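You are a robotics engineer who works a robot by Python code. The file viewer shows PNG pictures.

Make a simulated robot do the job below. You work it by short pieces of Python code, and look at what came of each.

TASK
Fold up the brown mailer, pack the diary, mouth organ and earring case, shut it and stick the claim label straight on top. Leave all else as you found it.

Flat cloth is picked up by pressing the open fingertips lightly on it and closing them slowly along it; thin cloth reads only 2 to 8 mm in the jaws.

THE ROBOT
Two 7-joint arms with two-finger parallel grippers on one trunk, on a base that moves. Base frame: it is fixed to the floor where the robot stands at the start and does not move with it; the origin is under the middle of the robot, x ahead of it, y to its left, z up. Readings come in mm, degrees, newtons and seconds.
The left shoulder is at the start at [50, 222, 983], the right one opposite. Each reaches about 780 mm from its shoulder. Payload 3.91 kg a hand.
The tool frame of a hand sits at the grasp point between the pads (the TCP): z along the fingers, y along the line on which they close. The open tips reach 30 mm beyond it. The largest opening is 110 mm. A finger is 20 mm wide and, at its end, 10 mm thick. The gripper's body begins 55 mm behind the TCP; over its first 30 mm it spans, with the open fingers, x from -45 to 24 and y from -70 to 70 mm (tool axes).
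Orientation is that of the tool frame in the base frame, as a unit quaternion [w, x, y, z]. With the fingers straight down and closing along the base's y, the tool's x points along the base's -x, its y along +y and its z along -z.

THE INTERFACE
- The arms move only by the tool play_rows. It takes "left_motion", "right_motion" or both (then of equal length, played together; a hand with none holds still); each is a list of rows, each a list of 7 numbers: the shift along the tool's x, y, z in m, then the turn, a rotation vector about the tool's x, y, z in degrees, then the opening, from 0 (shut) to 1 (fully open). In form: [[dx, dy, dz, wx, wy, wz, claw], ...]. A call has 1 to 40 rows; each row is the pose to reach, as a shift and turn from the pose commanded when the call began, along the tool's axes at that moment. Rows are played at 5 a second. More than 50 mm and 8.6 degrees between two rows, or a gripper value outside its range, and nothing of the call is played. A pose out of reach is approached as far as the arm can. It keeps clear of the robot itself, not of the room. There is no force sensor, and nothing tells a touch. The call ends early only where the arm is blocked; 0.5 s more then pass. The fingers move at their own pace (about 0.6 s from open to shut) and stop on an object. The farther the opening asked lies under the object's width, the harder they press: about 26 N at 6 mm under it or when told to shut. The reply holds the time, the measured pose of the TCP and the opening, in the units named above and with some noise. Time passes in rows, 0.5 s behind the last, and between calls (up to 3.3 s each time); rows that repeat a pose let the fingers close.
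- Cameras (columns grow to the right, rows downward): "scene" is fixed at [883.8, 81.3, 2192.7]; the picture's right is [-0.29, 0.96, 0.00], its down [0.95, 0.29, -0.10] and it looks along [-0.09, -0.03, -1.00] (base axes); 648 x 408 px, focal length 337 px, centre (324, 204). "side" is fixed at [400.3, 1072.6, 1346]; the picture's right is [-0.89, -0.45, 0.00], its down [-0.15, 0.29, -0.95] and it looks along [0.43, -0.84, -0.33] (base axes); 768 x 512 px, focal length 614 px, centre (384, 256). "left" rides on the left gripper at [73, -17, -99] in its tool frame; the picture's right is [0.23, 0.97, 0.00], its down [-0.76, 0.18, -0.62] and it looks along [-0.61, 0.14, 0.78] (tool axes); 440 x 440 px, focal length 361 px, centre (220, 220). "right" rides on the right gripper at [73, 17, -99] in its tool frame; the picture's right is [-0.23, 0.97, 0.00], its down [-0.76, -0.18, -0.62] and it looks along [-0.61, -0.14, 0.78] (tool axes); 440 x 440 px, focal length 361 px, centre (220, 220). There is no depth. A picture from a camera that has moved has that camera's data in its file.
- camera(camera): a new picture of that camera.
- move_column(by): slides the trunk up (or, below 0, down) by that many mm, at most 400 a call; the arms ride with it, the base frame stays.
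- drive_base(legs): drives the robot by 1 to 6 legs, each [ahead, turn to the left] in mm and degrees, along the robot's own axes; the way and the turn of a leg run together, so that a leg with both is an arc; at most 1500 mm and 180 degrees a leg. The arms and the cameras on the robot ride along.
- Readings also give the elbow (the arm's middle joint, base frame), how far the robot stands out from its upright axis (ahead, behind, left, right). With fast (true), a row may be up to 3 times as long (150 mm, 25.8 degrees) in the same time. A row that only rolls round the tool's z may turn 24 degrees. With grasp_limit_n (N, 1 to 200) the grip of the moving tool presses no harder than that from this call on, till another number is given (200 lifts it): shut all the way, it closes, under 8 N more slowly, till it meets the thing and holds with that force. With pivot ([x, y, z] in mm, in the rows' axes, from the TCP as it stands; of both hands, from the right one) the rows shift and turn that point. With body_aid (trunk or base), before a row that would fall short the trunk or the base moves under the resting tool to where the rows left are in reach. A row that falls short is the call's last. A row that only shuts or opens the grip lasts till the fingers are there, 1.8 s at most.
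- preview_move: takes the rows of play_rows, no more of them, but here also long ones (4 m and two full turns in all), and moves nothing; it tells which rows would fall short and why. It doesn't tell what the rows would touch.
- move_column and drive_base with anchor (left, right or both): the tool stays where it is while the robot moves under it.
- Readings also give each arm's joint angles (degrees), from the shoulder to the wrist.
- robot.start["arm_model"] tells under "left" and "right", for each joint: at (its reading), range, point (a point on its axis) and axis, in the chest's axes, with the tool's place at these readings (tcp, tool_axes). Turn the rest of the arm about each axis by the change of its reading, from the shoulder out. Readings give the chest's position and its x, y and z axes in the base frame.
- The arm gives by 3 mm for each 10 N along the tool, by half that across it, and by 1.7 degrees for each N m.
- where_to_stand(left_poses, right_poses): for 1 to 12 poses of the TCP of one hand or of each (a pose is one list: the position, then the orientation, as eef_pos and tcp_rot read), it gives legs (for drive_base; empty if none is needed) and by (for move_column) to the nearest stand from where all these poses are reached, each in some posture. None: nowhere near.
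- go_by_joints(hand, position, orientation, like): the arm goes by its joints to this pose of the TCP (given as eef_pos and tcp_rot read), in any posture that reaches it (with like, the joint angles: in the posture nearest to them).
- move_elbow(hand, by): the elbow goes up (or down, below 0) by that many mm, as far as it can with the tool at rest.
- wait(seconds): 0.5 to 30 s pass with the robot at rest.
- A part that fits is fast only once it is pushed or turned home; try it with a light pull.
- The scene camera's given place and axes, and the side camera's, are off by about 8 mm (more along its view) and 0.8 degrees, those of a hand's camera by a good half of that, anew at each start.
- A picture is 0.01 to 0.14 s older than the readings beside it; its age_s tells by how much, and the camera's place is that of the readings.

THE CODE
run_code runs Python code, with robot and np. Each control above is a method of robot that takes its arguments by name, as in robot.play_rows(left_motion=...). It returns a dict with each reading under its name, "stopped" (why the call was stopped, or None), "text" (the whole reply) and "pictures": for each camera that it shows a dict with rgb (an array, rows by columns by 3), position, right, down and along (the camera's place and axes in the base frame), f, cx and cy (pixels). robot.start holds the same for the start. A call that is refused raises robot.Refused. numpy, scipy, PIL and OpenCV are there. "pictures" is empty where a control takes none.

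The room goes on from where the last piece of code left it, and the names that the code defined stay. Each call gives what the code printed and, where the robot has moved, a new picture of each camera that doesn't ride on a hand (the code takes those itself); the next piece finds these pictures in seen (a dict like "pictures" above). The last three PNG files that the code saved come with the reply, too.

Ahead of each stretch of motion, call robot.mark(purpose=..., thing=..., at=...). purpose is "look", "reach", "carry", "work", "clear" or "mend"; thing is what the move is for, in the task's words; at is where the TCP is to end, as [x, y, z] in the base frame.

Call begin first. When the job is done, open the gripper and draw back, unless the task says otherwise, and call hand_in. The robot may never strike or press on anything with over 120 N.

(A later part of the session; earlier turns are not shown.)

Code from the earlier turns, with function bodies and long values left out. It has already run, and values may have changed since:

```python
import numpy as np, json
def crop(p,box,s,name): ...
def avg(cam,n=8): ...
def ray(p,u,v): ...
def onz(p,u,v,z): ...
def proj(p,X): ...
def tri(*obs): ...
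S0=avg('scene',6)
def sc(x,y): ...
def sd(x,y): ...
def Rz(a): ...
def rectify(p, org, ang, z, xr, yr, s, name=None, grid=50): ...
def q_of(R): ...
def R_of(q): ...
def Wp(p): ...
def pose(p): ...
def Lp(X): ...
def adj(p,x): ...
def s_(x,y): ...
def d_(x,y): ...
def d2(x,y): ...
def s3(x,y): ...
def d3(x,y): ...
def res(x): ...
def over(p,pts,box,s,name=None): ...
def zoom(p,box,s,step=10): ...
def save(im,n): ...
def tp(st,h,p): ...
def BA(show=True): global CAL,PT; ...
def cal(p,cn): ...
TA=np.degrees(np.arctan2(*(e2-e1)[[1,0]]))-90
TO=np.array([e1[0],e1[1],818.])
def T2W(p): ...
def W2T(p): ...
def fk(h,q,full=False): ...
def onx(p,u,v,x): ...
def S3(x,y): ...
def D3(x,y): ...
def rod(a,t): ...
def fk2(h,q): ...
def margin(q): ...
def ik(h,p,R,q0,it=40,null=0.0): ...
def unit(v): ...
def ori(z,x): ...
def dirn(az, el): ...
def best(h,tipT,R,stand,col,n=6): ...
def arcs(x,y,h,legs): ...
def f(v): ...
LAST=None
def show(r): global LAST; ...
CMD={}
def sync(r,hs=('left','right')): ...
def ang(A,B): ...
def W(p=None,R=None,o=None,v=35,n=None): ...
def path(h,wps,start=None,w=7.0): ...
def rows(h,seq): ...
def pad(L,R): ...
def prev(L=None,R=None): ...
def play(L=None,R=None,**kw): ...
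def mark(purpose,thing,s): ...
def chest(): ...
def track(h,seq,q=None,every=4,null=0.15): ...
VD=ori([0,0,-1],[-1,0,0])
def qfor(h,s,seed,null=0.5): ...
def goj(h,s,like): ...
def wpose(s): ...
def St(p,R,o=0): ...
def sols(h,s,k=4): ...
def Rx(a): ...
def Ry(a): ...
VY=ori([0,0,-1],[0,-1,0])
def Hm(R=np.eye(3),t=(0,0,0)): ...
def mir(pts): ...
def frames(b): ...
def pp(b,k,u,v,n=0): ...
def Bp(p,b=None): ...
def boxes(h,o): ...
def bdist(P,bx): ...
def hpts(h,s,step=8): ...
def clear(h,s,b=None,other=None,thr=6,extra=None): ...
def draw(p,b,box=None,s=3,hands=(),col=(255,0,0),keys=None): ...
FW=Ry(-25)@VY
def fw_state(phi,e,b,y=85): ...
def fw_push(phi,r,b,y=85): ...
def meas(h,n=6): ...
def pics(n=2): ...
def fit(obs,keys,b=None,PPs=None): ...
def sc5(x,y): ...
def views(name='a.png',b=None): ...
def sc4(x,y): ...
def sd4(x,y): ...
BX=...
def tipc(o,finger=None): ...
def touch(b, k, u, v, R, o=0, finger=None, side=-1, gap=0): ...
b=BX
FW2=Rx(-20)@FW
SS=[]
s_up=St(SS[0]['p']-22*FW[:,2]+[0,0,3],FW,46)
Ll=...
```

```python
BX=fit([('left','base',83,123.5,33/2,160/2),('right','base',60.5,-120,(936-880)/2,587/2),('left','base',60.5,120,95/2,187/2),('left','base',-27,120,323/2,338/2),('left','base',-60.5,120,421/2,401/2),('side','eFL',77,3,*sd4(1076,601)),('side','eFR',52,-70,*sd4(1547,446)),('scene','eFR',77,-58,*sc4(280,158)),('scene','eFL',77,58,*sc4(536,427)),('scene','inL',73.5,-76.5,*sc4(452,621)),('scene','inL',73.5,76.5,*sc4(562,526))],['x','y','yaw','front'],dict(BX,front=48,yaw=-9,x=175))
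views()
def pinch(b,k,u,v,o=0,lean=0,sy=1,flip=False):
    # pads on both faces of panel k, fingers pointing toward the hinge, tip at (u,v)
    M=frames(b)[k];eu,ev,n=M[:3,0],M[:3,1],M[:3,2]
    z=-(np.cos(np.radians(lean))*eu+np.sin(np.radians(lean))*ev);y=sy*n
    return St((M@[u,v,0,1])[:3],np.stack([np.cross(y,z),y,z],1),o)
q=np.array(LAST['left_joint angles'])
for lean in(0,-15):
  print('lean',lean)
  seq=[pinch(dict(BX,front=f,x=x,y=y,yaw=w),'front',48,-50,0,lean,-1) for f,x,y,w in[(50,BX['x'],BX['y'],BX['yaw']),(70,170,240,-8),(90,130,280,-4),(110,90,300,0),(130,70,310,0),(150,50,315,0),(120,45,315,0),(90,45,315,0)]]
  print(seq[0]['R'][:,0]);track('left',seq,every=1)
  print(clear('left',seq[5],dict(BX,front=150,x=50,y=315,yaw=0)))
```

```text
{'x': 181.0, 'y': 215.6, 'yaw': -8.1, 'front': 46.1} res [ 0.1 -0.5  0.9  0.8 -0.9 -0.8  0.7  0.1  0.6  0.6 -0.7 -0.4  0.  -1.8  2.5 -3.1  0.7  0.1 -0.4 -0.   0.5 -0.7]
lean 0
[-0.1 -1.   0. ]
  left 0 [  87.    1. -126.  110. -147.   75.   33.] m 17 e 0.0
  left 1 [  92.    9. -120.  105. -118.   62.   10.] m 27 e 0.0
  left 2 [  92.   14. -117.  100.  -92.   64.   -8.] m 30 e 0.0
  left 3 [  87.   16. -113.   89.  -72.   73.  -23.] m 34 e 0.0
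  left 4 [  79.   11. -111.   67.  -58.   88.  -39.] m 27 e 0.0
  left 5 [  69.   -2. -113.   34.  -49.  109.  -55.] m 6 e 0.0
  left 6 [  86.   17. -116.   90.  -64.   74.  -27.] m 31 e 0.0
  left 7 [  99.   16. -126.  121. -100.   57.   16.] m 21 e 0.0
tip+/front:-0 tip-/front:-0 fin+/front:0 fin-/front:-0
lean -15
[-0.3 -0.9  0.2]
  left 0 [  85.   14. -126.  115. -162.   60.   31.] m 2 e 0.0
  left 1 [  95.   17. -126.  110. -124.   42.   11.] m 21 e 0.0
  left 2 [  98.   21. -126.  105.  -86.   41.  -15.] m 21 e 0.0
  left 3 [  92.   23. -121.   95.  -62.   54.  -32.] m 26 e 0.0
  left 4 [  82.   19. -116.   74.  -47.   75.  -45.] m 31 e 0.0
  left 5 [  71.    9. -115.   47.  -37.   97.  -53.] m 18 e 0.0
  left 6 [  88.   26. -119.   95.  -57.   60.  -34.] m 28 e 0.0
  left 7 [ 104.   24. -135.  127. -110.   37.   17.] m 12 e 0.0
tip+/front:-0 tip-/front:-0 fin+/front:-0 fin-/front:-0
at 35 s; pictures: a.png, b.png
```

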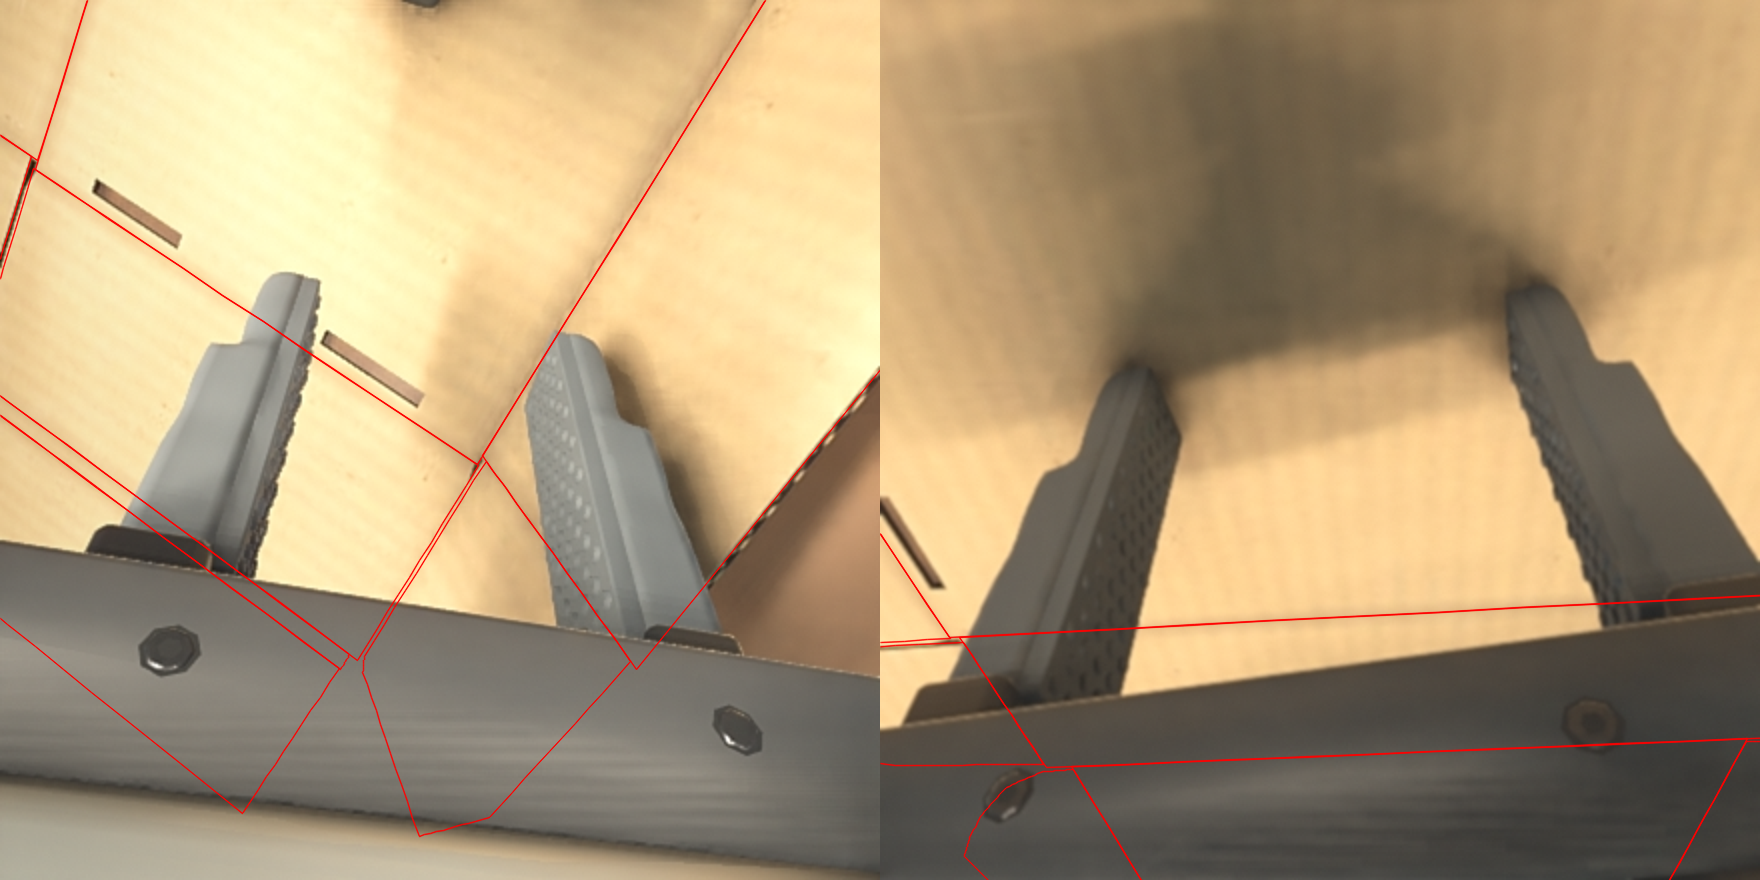

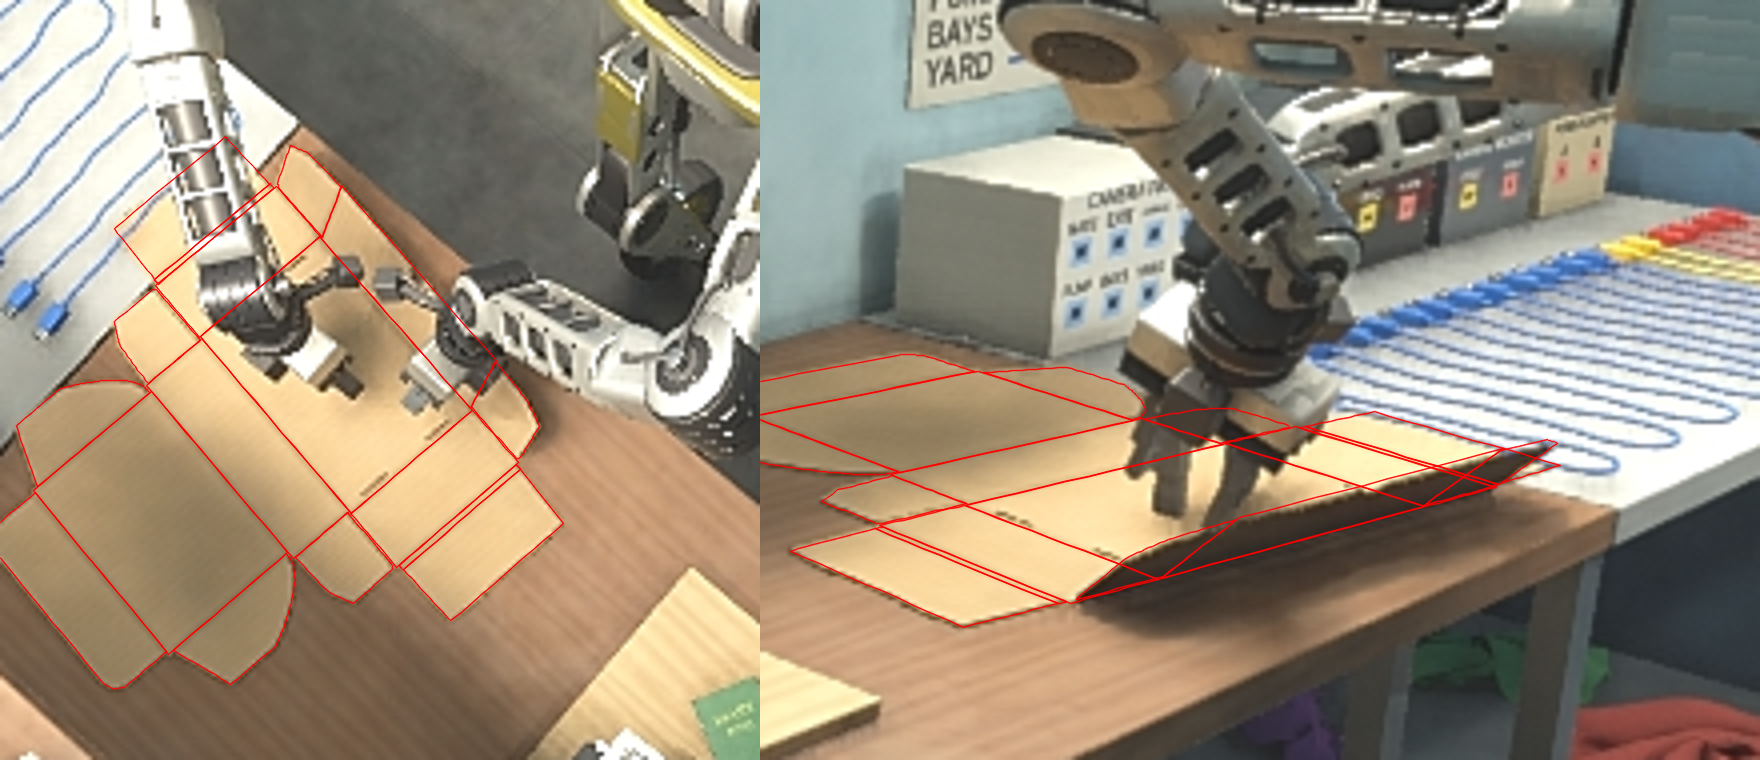

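```python
WB=dict(BX,x=45,y=315,yaw=0,front=90)
def backseq(WB,u=45,v=57,lean=0):
    out=[]
    for f,e,t in[(-8,25,14),(10,30,5),(30,33,0),(50,30,0),(70,20,0),(90,5,0),(110,-15,0),(130,-25,0),(150,-28,0)]:
        bb=dict(WB,back=f,eBR=e,tilt=t);out.append((bb,pinch(bb,'eBR',u,v,0,lean,-1)))
    return out
for yaw,x,y in[(0,45,315),(-15,45,315),(0,45,360)]:
    bs=backseq(dict(WB,yaw=yaw,x=x,y=y));print('yaw',yaw,y)
    o=sols('right',bs[0][1],2)
    for q0 in o[:1]: track('right',[s for _,s in bs],q0,1,0.4)
for bb,s in backseq(WB): print(bb['back'],s['p'],clear('right',s,bb,thr=10).replace('tip+/eBR:-0 tip-/eBR:-0',''))
```

```text
yaw 0 315
     [ 54.  44. -74.  59. -36.  65. -20.] 50
     [ 42.  39. -48.  59. -57.  73. -13.] 42
  right 0 [ 54.  44. -74.  59. -36.  65. -20.] m 50 e 0.0
  right 1 [ 52.  48. -74.  69. -40.  55. -24.] m 60 e 0.0
  right 2 [ 46.  54. -71.  82. -42.  41. -35.] m 62 e 0.0
  right 3 [ 30.  56. -58.  88. -33.  36. -64.] m 56 e 0.0
  right 4 [ 21.  49. -46.  77. -27.  53. -94.] m 62 e 0.0
  right 5 [  29.   39.  -45.   56.  -32.   80. -115.] m 35 e 0.0
  right 6 [  45.   29.  -53.   33.  -42.  102. -137.] m 13 e 0.0
  right 7 [  46.   35.  -57.   48.  -49.   96. -150.] m 19 e 0.0
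  right 8 [  38.   43.  -52.   67.  -55.   83. -160.] m 12 e 0.0
yaw -15 315
     [ 36.  59. -65.  81. -28.  47. -23.] 63
     [ 16.  47. -29.  81. -58.  59.  -7.] 56
  right 0 [ 36.  59. -65.  81. -29.  47. -23.] m 63 e 0.0
  right 1 [ 37.  63. -68.  91. -37.  34. -21.] m 53 e 0.0
  right 2 [ 33.  67. -67. 102. -42.  18. -29.] m 42 e 0.0
  right 3 [  4.  63. -39. 106. -32.  16. -67.] m 38 e 0.0
  right 4 [ -8.  50. -21.  97. -32.  37. -94.] m 47 e 0.0
  right 5 [  -0.   43.  -20.   82.  -37.   62. -112.] m 53 e 0.0
  right 6 [  16.   42.  -28.   70.  -46.   82. -126.] m 33 e 0.0
  right 7 [  18.   45.  -30.   78.  -55.   80. -137.] m 35 e 0.0
  right 8 [  10.   49.  -27.   91.  -63.   69. -148.] m 24 e 0.0
yaw 0 360
     [ 54.  41. -76.  64. -37.  59. -17.] 56
     [ 40.  35. -47.  64. -61.  68.  -8.] 47
  right 0 [ 54.  41. -76.  64. -37.  59. -17.] m 56 e 0.0
  right 1 [ 53.  45. -77.  72. -42.  49. -20.] m 66 e 0.0
  right 2 [ 48.  51. -75.  85. -46.  34. -29.] m 59 e 0.0
  right 3 [ 32.  52. -60.  91. -40.  30. -58.] m 53 e 0.0
  right 4 [ 20.  45. -45.  81. -33.  47. -90.] m 63 e 0.0
  right 5 [  26.   36.  -43.   62.  -36.   73. -112.] m 42 e 0.0
  right 6 [  42.   28.  -50.   41.  -45.   95. -133.] m 20 e 0.0
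  right 7 [  44.   32.  -54.   53.  -52.   91. -145.] m 24 e 0.0
  right 8 [  37.   40.  -51.   71.  -59.   79. -155.] m 17 e 0.0
-8 [177.1 150.7  58.9]  fin+/eBR:-0 fin-/eBR:-0
10 [175.5 152.5  50.9]  fin+/eBR:0 fin-/eBR:-0
30 [164.1 153.8  53.1]  fin+/eBR:-0 fin-/eBR:-0
50 [146.4 152.5  61.5]  fin+/eBR:-0 fin-/eBR:-0
70 [132.  149.2  62.2] tip+/eBR:0 tip-/eBR:-0 fin+/eBR:0 fin-/eBR:-0
90 [123.1 146.7  60.4] tip+/eBR:0 tip-/eBR:-0 fin+/eBR:0 fin-/eBR:-0
110 [118.4 148.   60.9]  fin+/eBR:-0 fin-/eBR:-0
130 [104.9 150.7  59.3]  fin+/eBR:-0 fin-/eBR:-0
150 [ 88.2 151.8  50.2]  fin+/eBR:0 fin-/eBR:-0
at 35 s; pictures: none, as the robot has not moved
```

```python
PV=-45;PU=46;PL=-8
g=pinch(dict(BX,front=52),'front',PU,PV,40,PL,-1)
def back(s,d,o=None): return St(s['p']-d*s['R'][:,2],s['R'],s['o'] if o is None else o)
def WS(s,**k): return W(s['p'],s['R'],s['o'],**k)
Ll=path('left',[W([112,312,75],None,46,n=2),W([80,290,92],Rx(-8)@Ry(-30)@Rz(-6)@VY,42,n=3),WS(back(g,48),n=3),WS(g,n=4)])
eg=backseq(WB)[0][1];ew=back(eg,105,45)
Rr=path('right',[W([182,198,35],n=2),W([190,150,75],Rx(8)@Rz(-35)@VD,60),W([190,110,100],Rx(25)@Rz(-105)@VD,50),WS(ew)])
print(len(Ll),len(Rr),ew['p'],np.round(ew['R'],2))
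S_,n=pad(Ll,Rr)
for i in range(n): print(i,clear('left',S_['left'][i],BX,S_['right'][i]),'|',clear('right',S_['right'][i],BX))
track('right',Rr);prev(Ll,Rr)
```

```text
12 32 [172.5  55.6 103. ] [[ 1.   0.1  0. ]
 [ 0.  -0.4  0.9]
 [ 0.1 -0.9 -0.4]]
0  | 
1  | 
2  | 
3  | 
4  | 
5  | 
6  | 
7  | 
8  | 
9  | 
10  | 
11  | 
12  | 
13  | 
14  | 
15  | 
16  | 
17  | 
18  | 
19  | 
20  | 
21  | 
22  | 
23  | 
24  | 
25  | 
26  | 
27  | 
28  | 
29  | 
30  | 
31  | 
  right 3 [  80.   27.  -97.   75.  -94.   75. -122.] m 40 e 0.0
  right 7 [  80.   33.  -95.   77.  -91.   74. -109.] m 41 e 0.0
  right 11 [ 80.  38. -93.  78. -86.  72. -87.] m 43 e 0.0
  right 15 [ 80.  43. -91.  79. -81.  70. -65.] m 45 e 0.0
  right 19 [ 77.  46. -88.  76. -74.  69. -51.] m 46 e 0.0
  right 23 [ 74.  48. -85.  69. -62.  71. -44.] m 44 e 0.0
  right 27 [ 68.  50. -82.  61. -46.  75. -35.] m 40 e 0.0
  right 31 [ 60.  52. -79.  54. -29.  78. -24.] m 37 e 0.0
preview 32 rows: every row is in reach
at 35 s; pictures: scene, side
```

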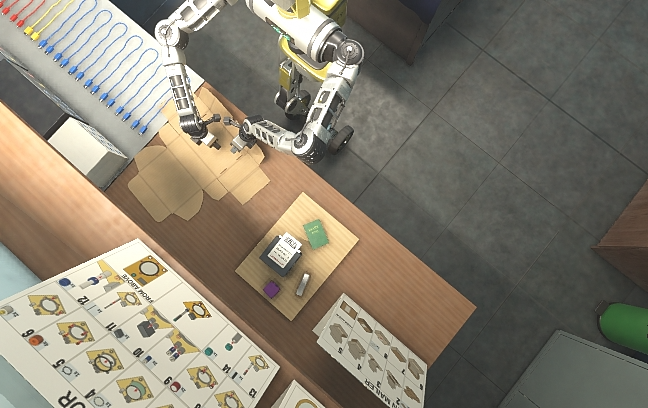

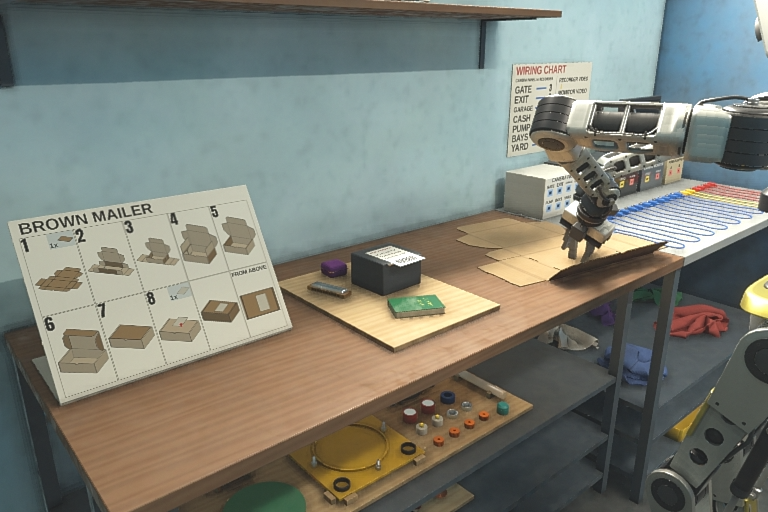

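```python
Ll2=Ll+[dict(Ll[-1],o=o) for o in(15,0,0)]
mark('reach','brown mailer',Ll2[-1])
r=play(Ll2,Rr[:15]);Rrest=Rr[15:]
BX['front']=52
PP=pics();views()
```

```text
TEXT ["left joints allow a turn about the tool's z of: [230.0, -170.0]", "right joints allow a turn about the tool's z of: [240.0, -100.0]"]
left tipT [ 78.5 274.4  41.5] z [0.59, -0.22, -0.78] x [-0.23, -0.97, 0.11] open 2.3 q [93, 3, -131, 112, -149, 62, 38]
right tipT [190.4 127.3  93.9] z [0.01, 0.28, -0.96] x [-0.24, 0.93, 0.27] open 55.1 q [80, 42, -92, 79, -82, 71, -69]
t 38.8 stopped None chest [-329.9  313.1  391. ] [210.1, -230.8, -22.4] [-450.0, 32.0] [579.0, 293.0, 293.0, 469.0]
 err left [ 0.4 -1.2  1.8] 0.3
 err right [0.4 1.  0.7] 0.2
at 39 s; pictures: scene, side, a.png, b.png
```

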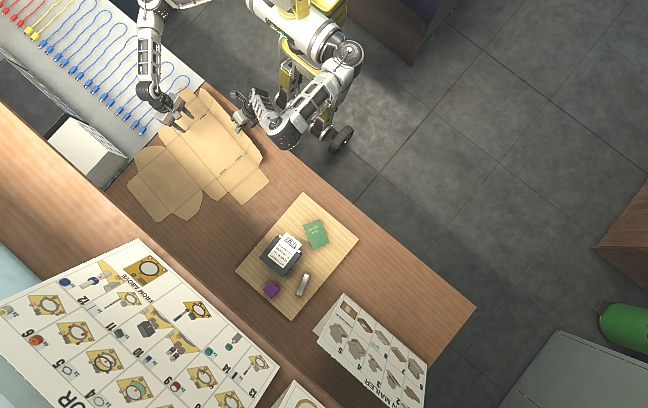

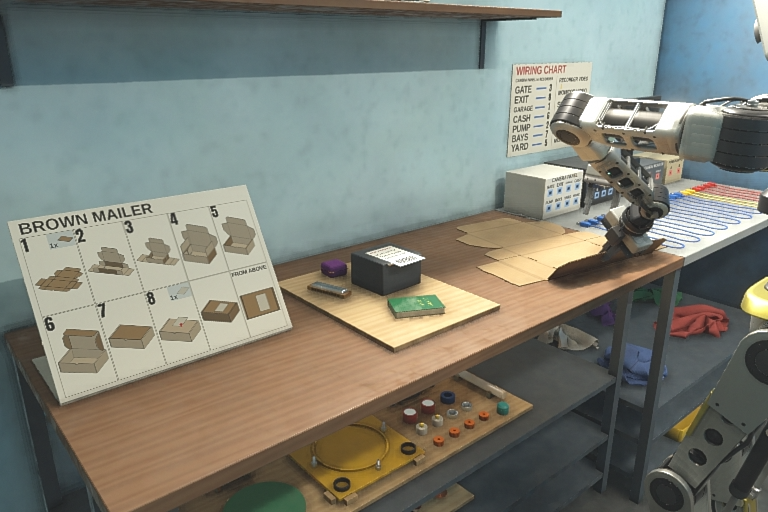

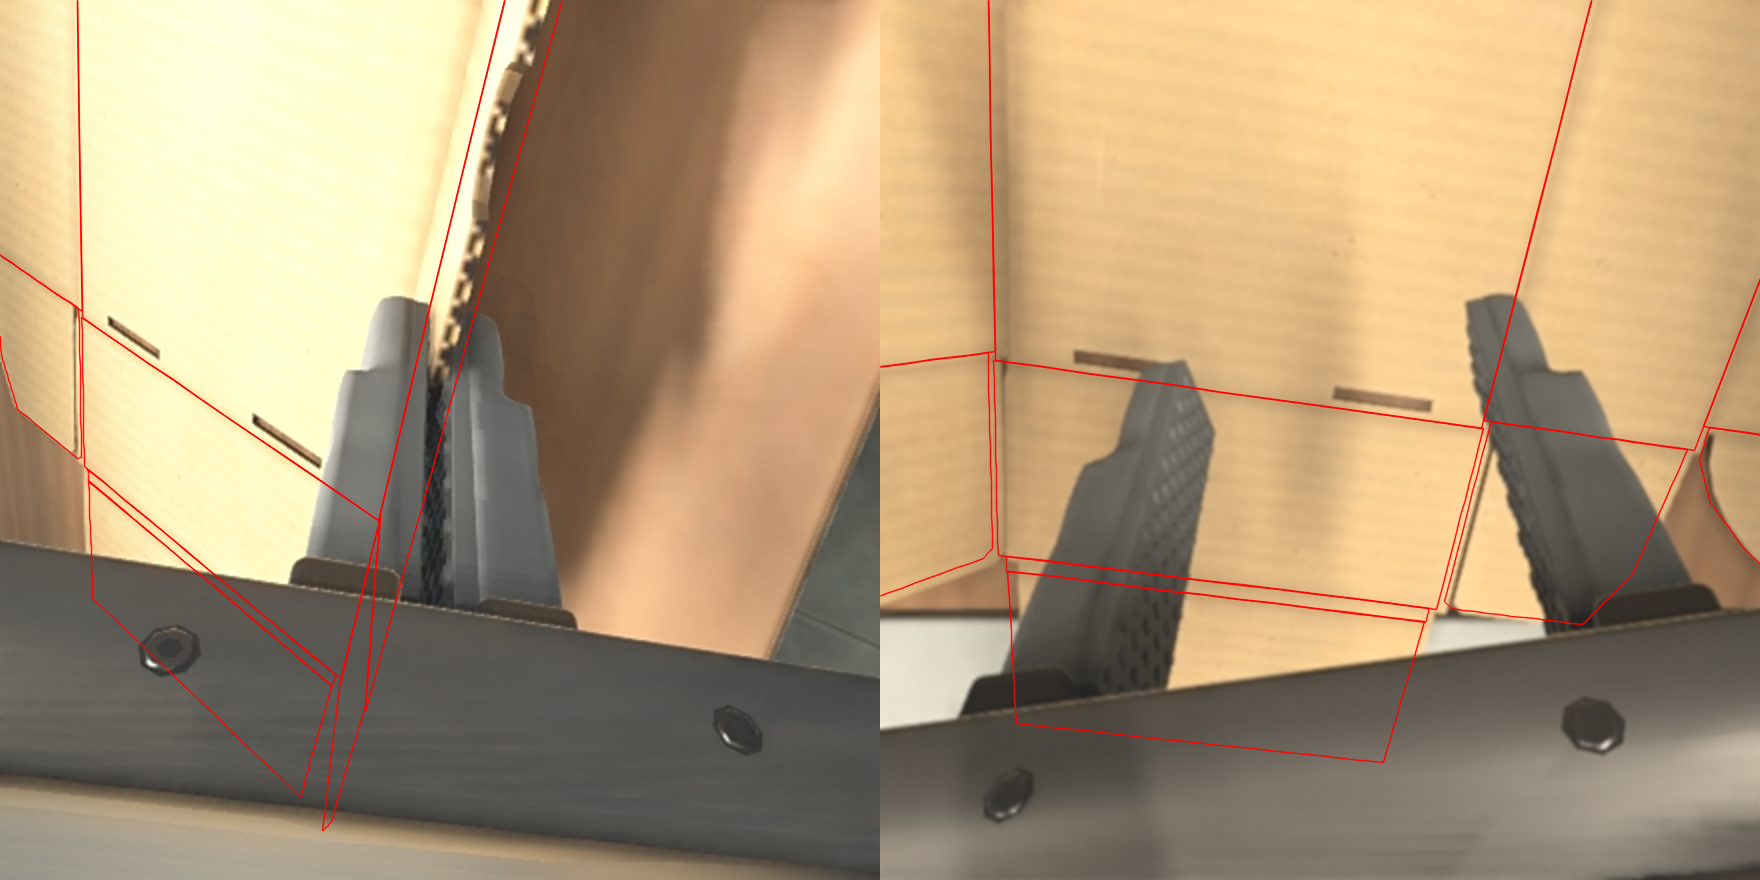

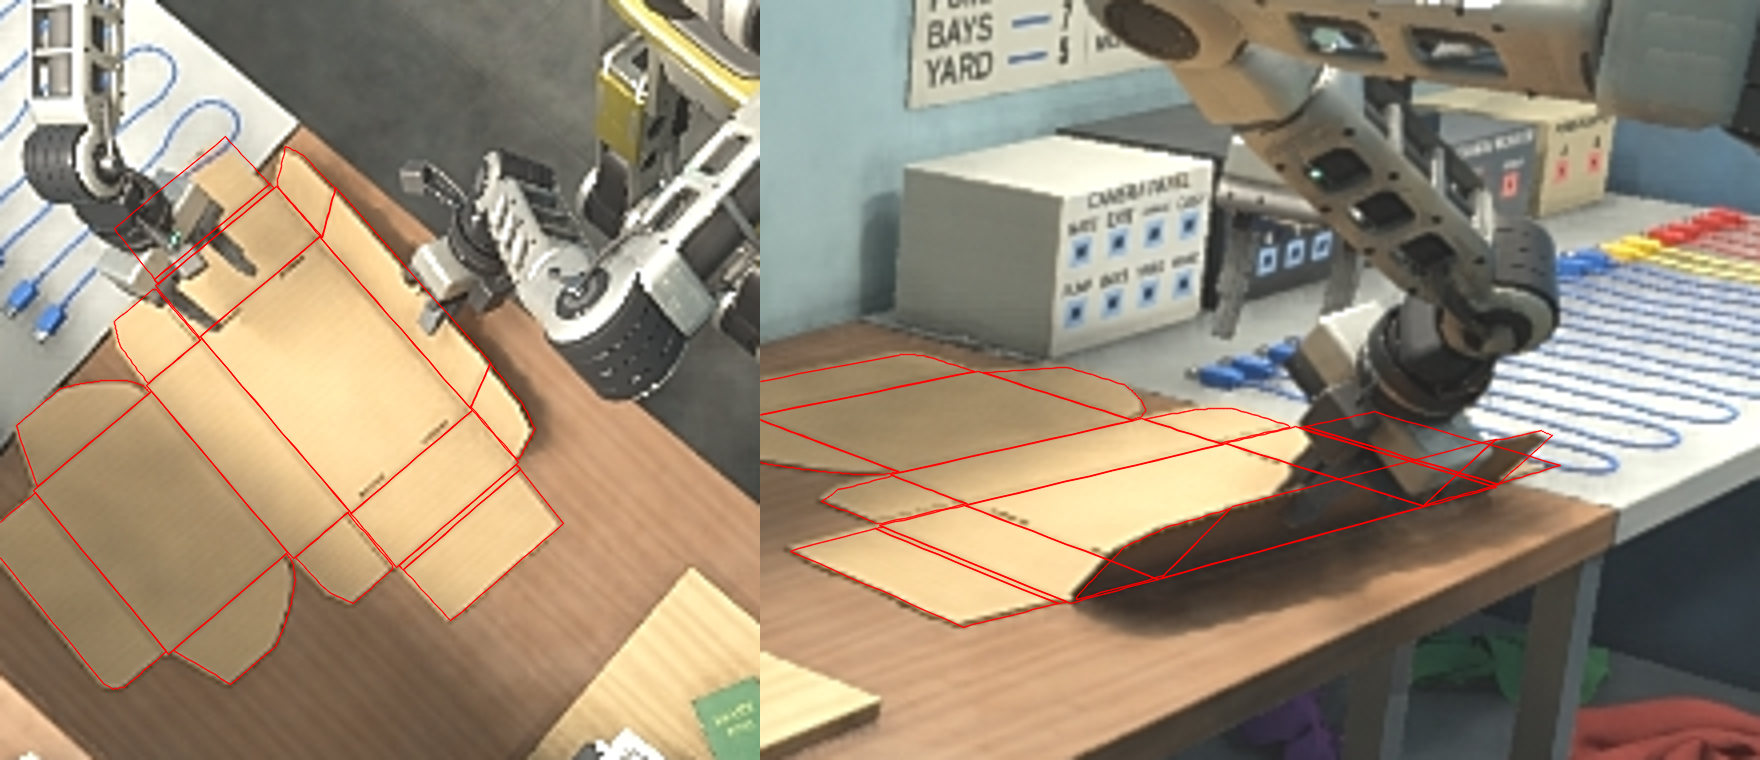

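```python
def pin(f,x,y,w,t=0,dz=0.8): 
    bb=dict(BX,front=f,x=x,y=y,yaw=w,tilt=t,z=3.4+dz);return pinch(bb,'front',PU,PV,0,PL,-1)
KS=[(66,176,250,-8),(86,145,288,-6),(110,112,312,-3),(132,92,324,-1),(151,80,330,0),(125,60,330,0),(92,45,330,0)]
Ll=path('left',[WS(pin(*k),v=25) for k in KS])
print(len(Ll));S_,n=pad(Ll,Rrest)
print([clear('left',S_['left'][i],None,S_['right'][i]) for i in range(n)])
track('left',Ll);r=prev(Ll,Rrest)
if 'every row is in reach' in r['text']:
    mark('work','brown mailer',Ll[-1]);r=play(Ll,Rrest)
    BX.update(front=92,x=45,y=330,yaw=0)
    PP=pics();views()
```

```text
26
['', '', '', '', '', '', '', '', '', '', '', '', '', '', '', '', '', '', '', '', '', '', '', '', '', '']
  left 3 [  96.   19. -122.  107. -106.   51.   -3.] m 25 e 0.0
  left 7 [  87.   22. -111.   92.  -76.   67.  -28.] m 36 e 0.0
  left 11 [  78.   17. -106.   69.  -60.   85.  -42.] m 30 e 0.0
  left 15 [  66.   -5. -110.   16.  -49.  115.  -63.] m 0 e 2.4
  left 19 [  78.   18. -110.   72.  -54.   85.  -41.] m 30 e 0.0
  left 23 [  87.   30. -113.  110.  -83.   63.  -14.] m 34 e 0.0
  left 25 [  89.   31. -116.  124. -105.   61.    6.] m 20 e 0.0
preview 26 rows: every row is in reach
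TEXT ["left joints allow a turn about the tool's z of: [180.0, -170.0]", "right joints allow a turn about the tool's z of: [210.0, -160.0]"]
left tipT [-34.3 373.8  52. ] z [-0.03, -0.14, -0.99] x [0.01, -0.99, 0.14] open 2.3 q [100, 24, -128, 124, -101, 49, 10]
right tipT [171.5  55.  103.1] z [0.04, 0.91, -0.42] x [0.99, 0.0, 0.11] open 45.0 q [61, 52, -80, 54, -29, 78, -24]
t 44.5 stopped None chest [-331.   314.5  392. ] [210.1, -230.8, -22.4] [-450.0, 32.0] [598.0, 293.0, 400.0, 510.0]
 err left [ 1.  -1.2  1.8] 0.1
 err right [-0.9 -0.5  0. ] 0.2
at 44 s; pictures: scene, side, a.png, b.png
```

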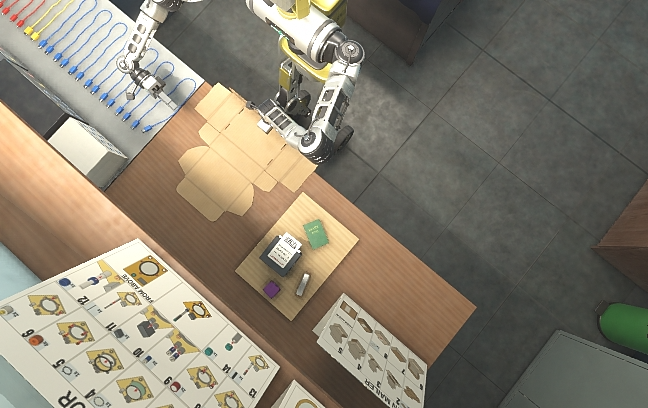

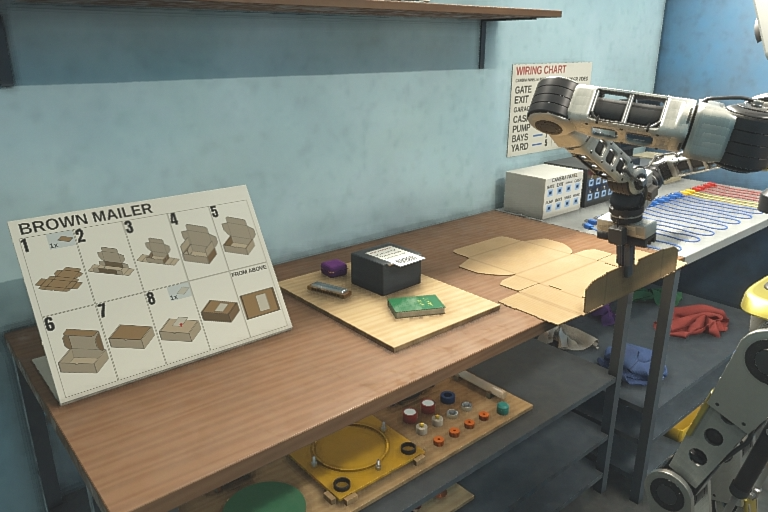

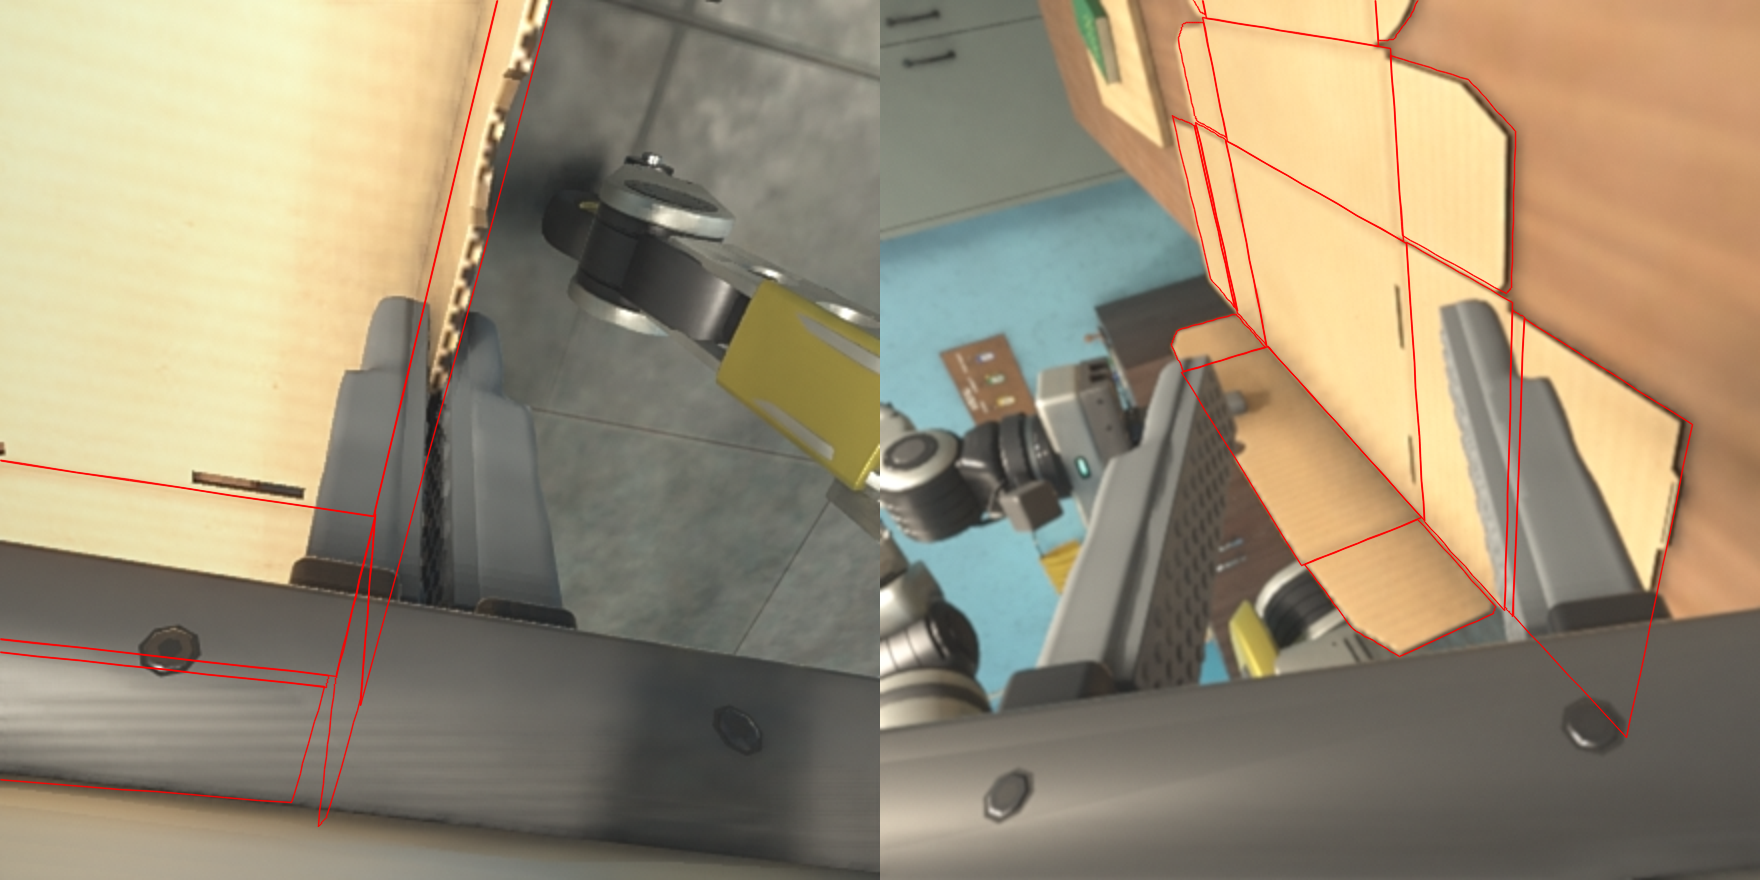

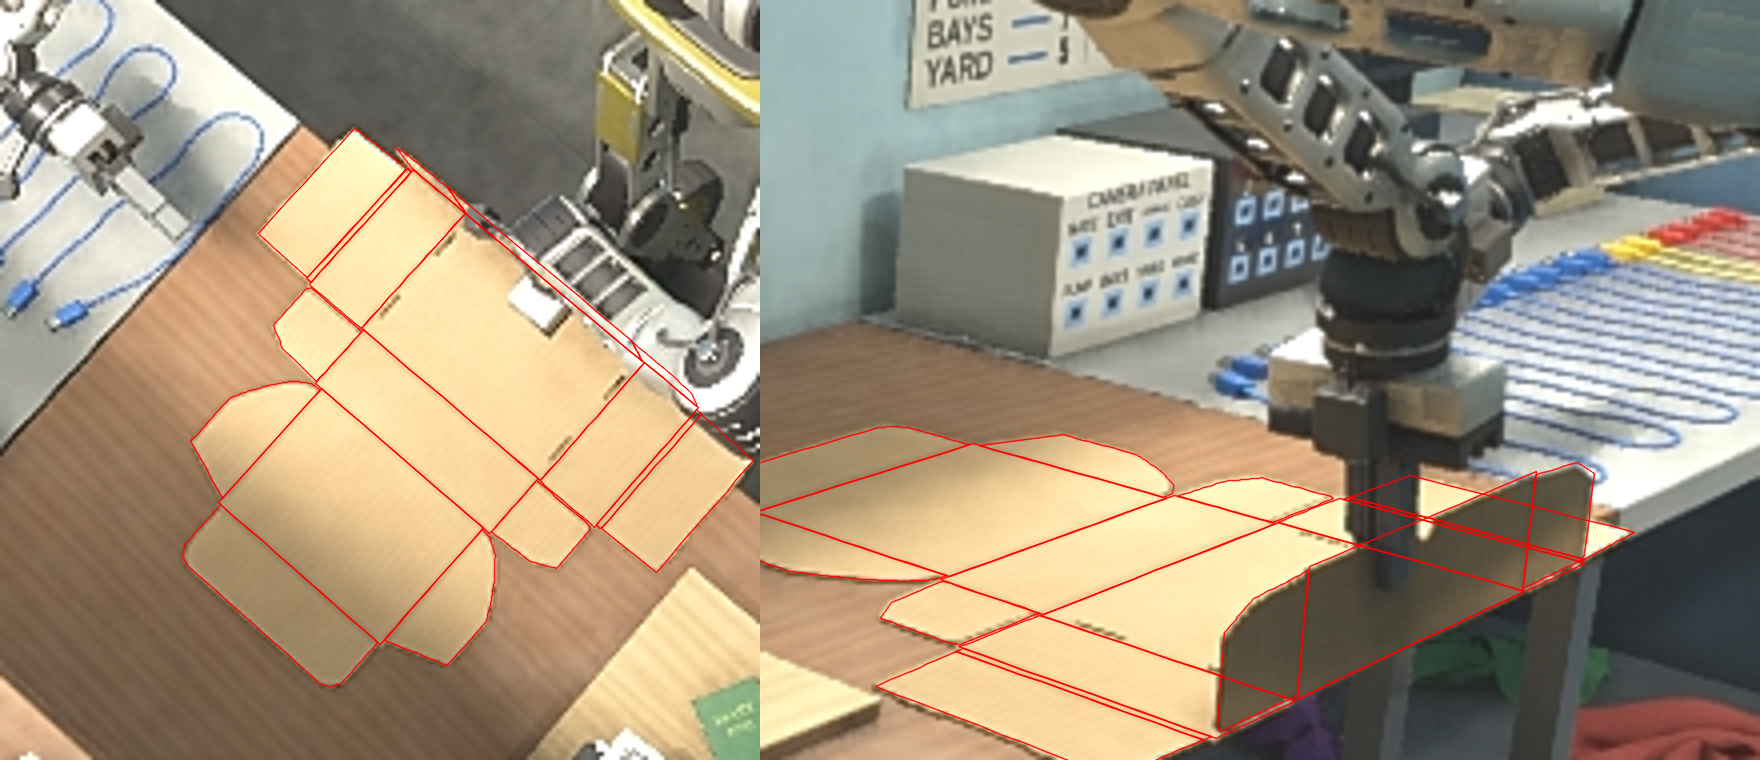

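```python
a=rectify(cal(S0,'scene'),TO,TA,824,(0,420),(-200,60),2.5,grid=20)
b_=rectify(PP['scene'],TO,TA,824,(0,420),(-200,60),2.5,grid=20)
save(np.hstack([a,b_]),'a.png')
```

```text
at 44 s; pictures: a.png
```

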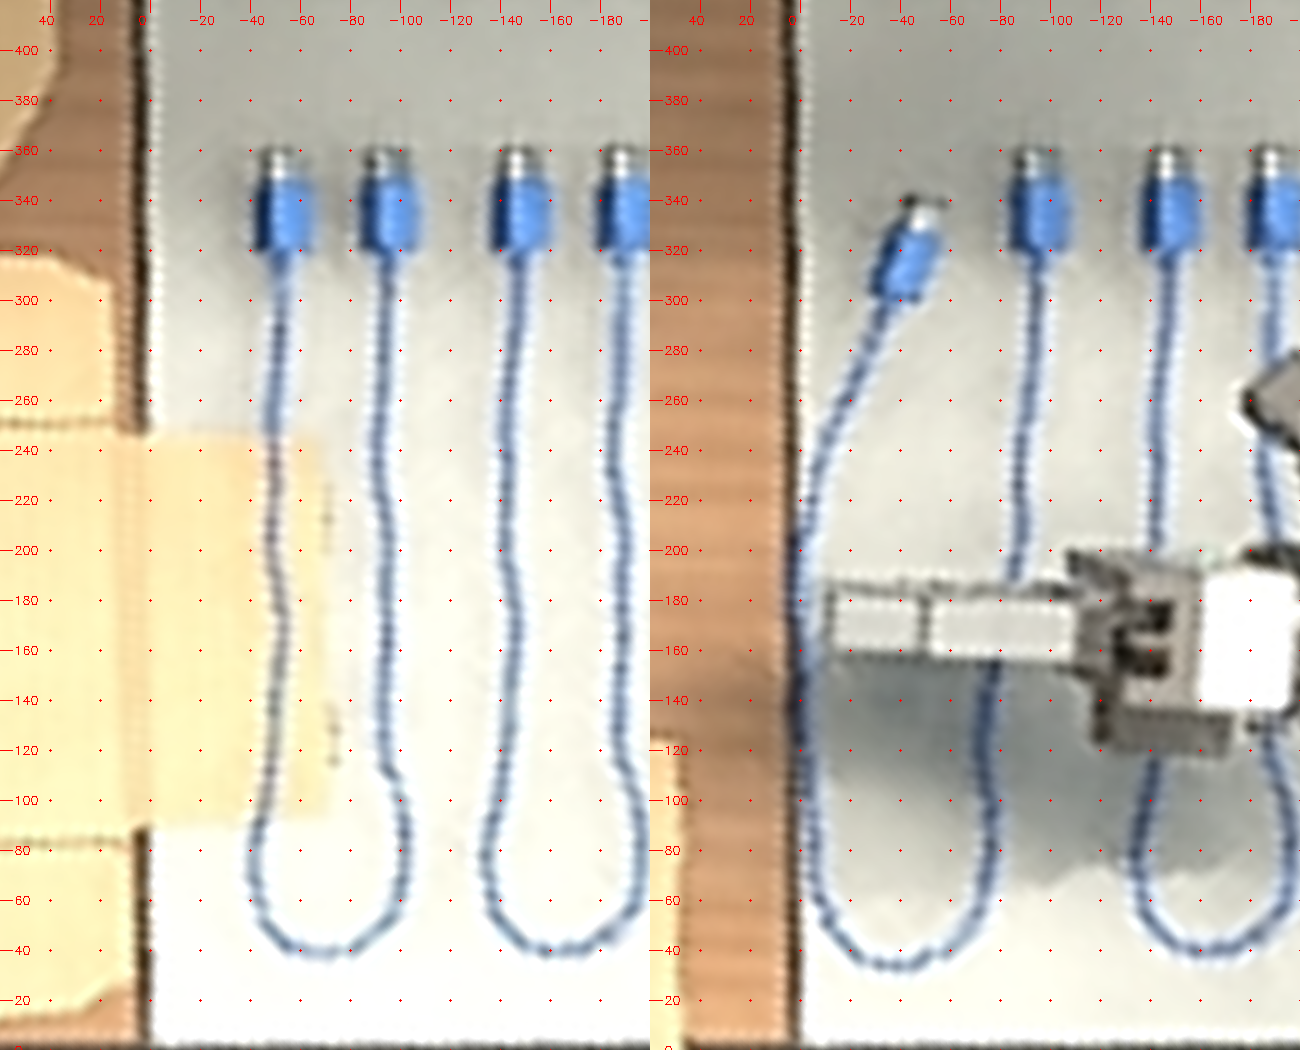

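```python
Ll=path('left',[WS(pin(92,45,330,0,14,-1.5),n=5)])
r=prev(Ll)
mark('work','brown mailer',Ll[-1]);r=play(Ll)
BX.update(tilt=14)
PP=pics();views()
```

```text
preview 5 rows: every row is in reach
TEXT ["left joints allow a turn about the tool's z of: [230.0, -200.0]"]
left tipT [-45.6 373.5  40.2] z [0.21, -0.14, -0.97] x [-0.03, -0.99, 0.14] open 2.3 q [96, 22, -130, 134, -132, 59, 35]
right tipT [171.7  55.2 103.1] z [0.04, 0.91, -0.42] x [0.99, 0.0, 0.11] open 45.0 q [61, 52, -80, 54, -29, 78, -24]
t 45.9 stopped None chest [-330.2  313.8  391.2] [210.1, -230.8, -22.4] [-450.0, 32.0] [598.0, 293.0, 386.0, 510.0]
 err left [ 0.3 -1.5  2.3] 0.5
at 46 s; pictures: scene, side, a.png, b.png
```

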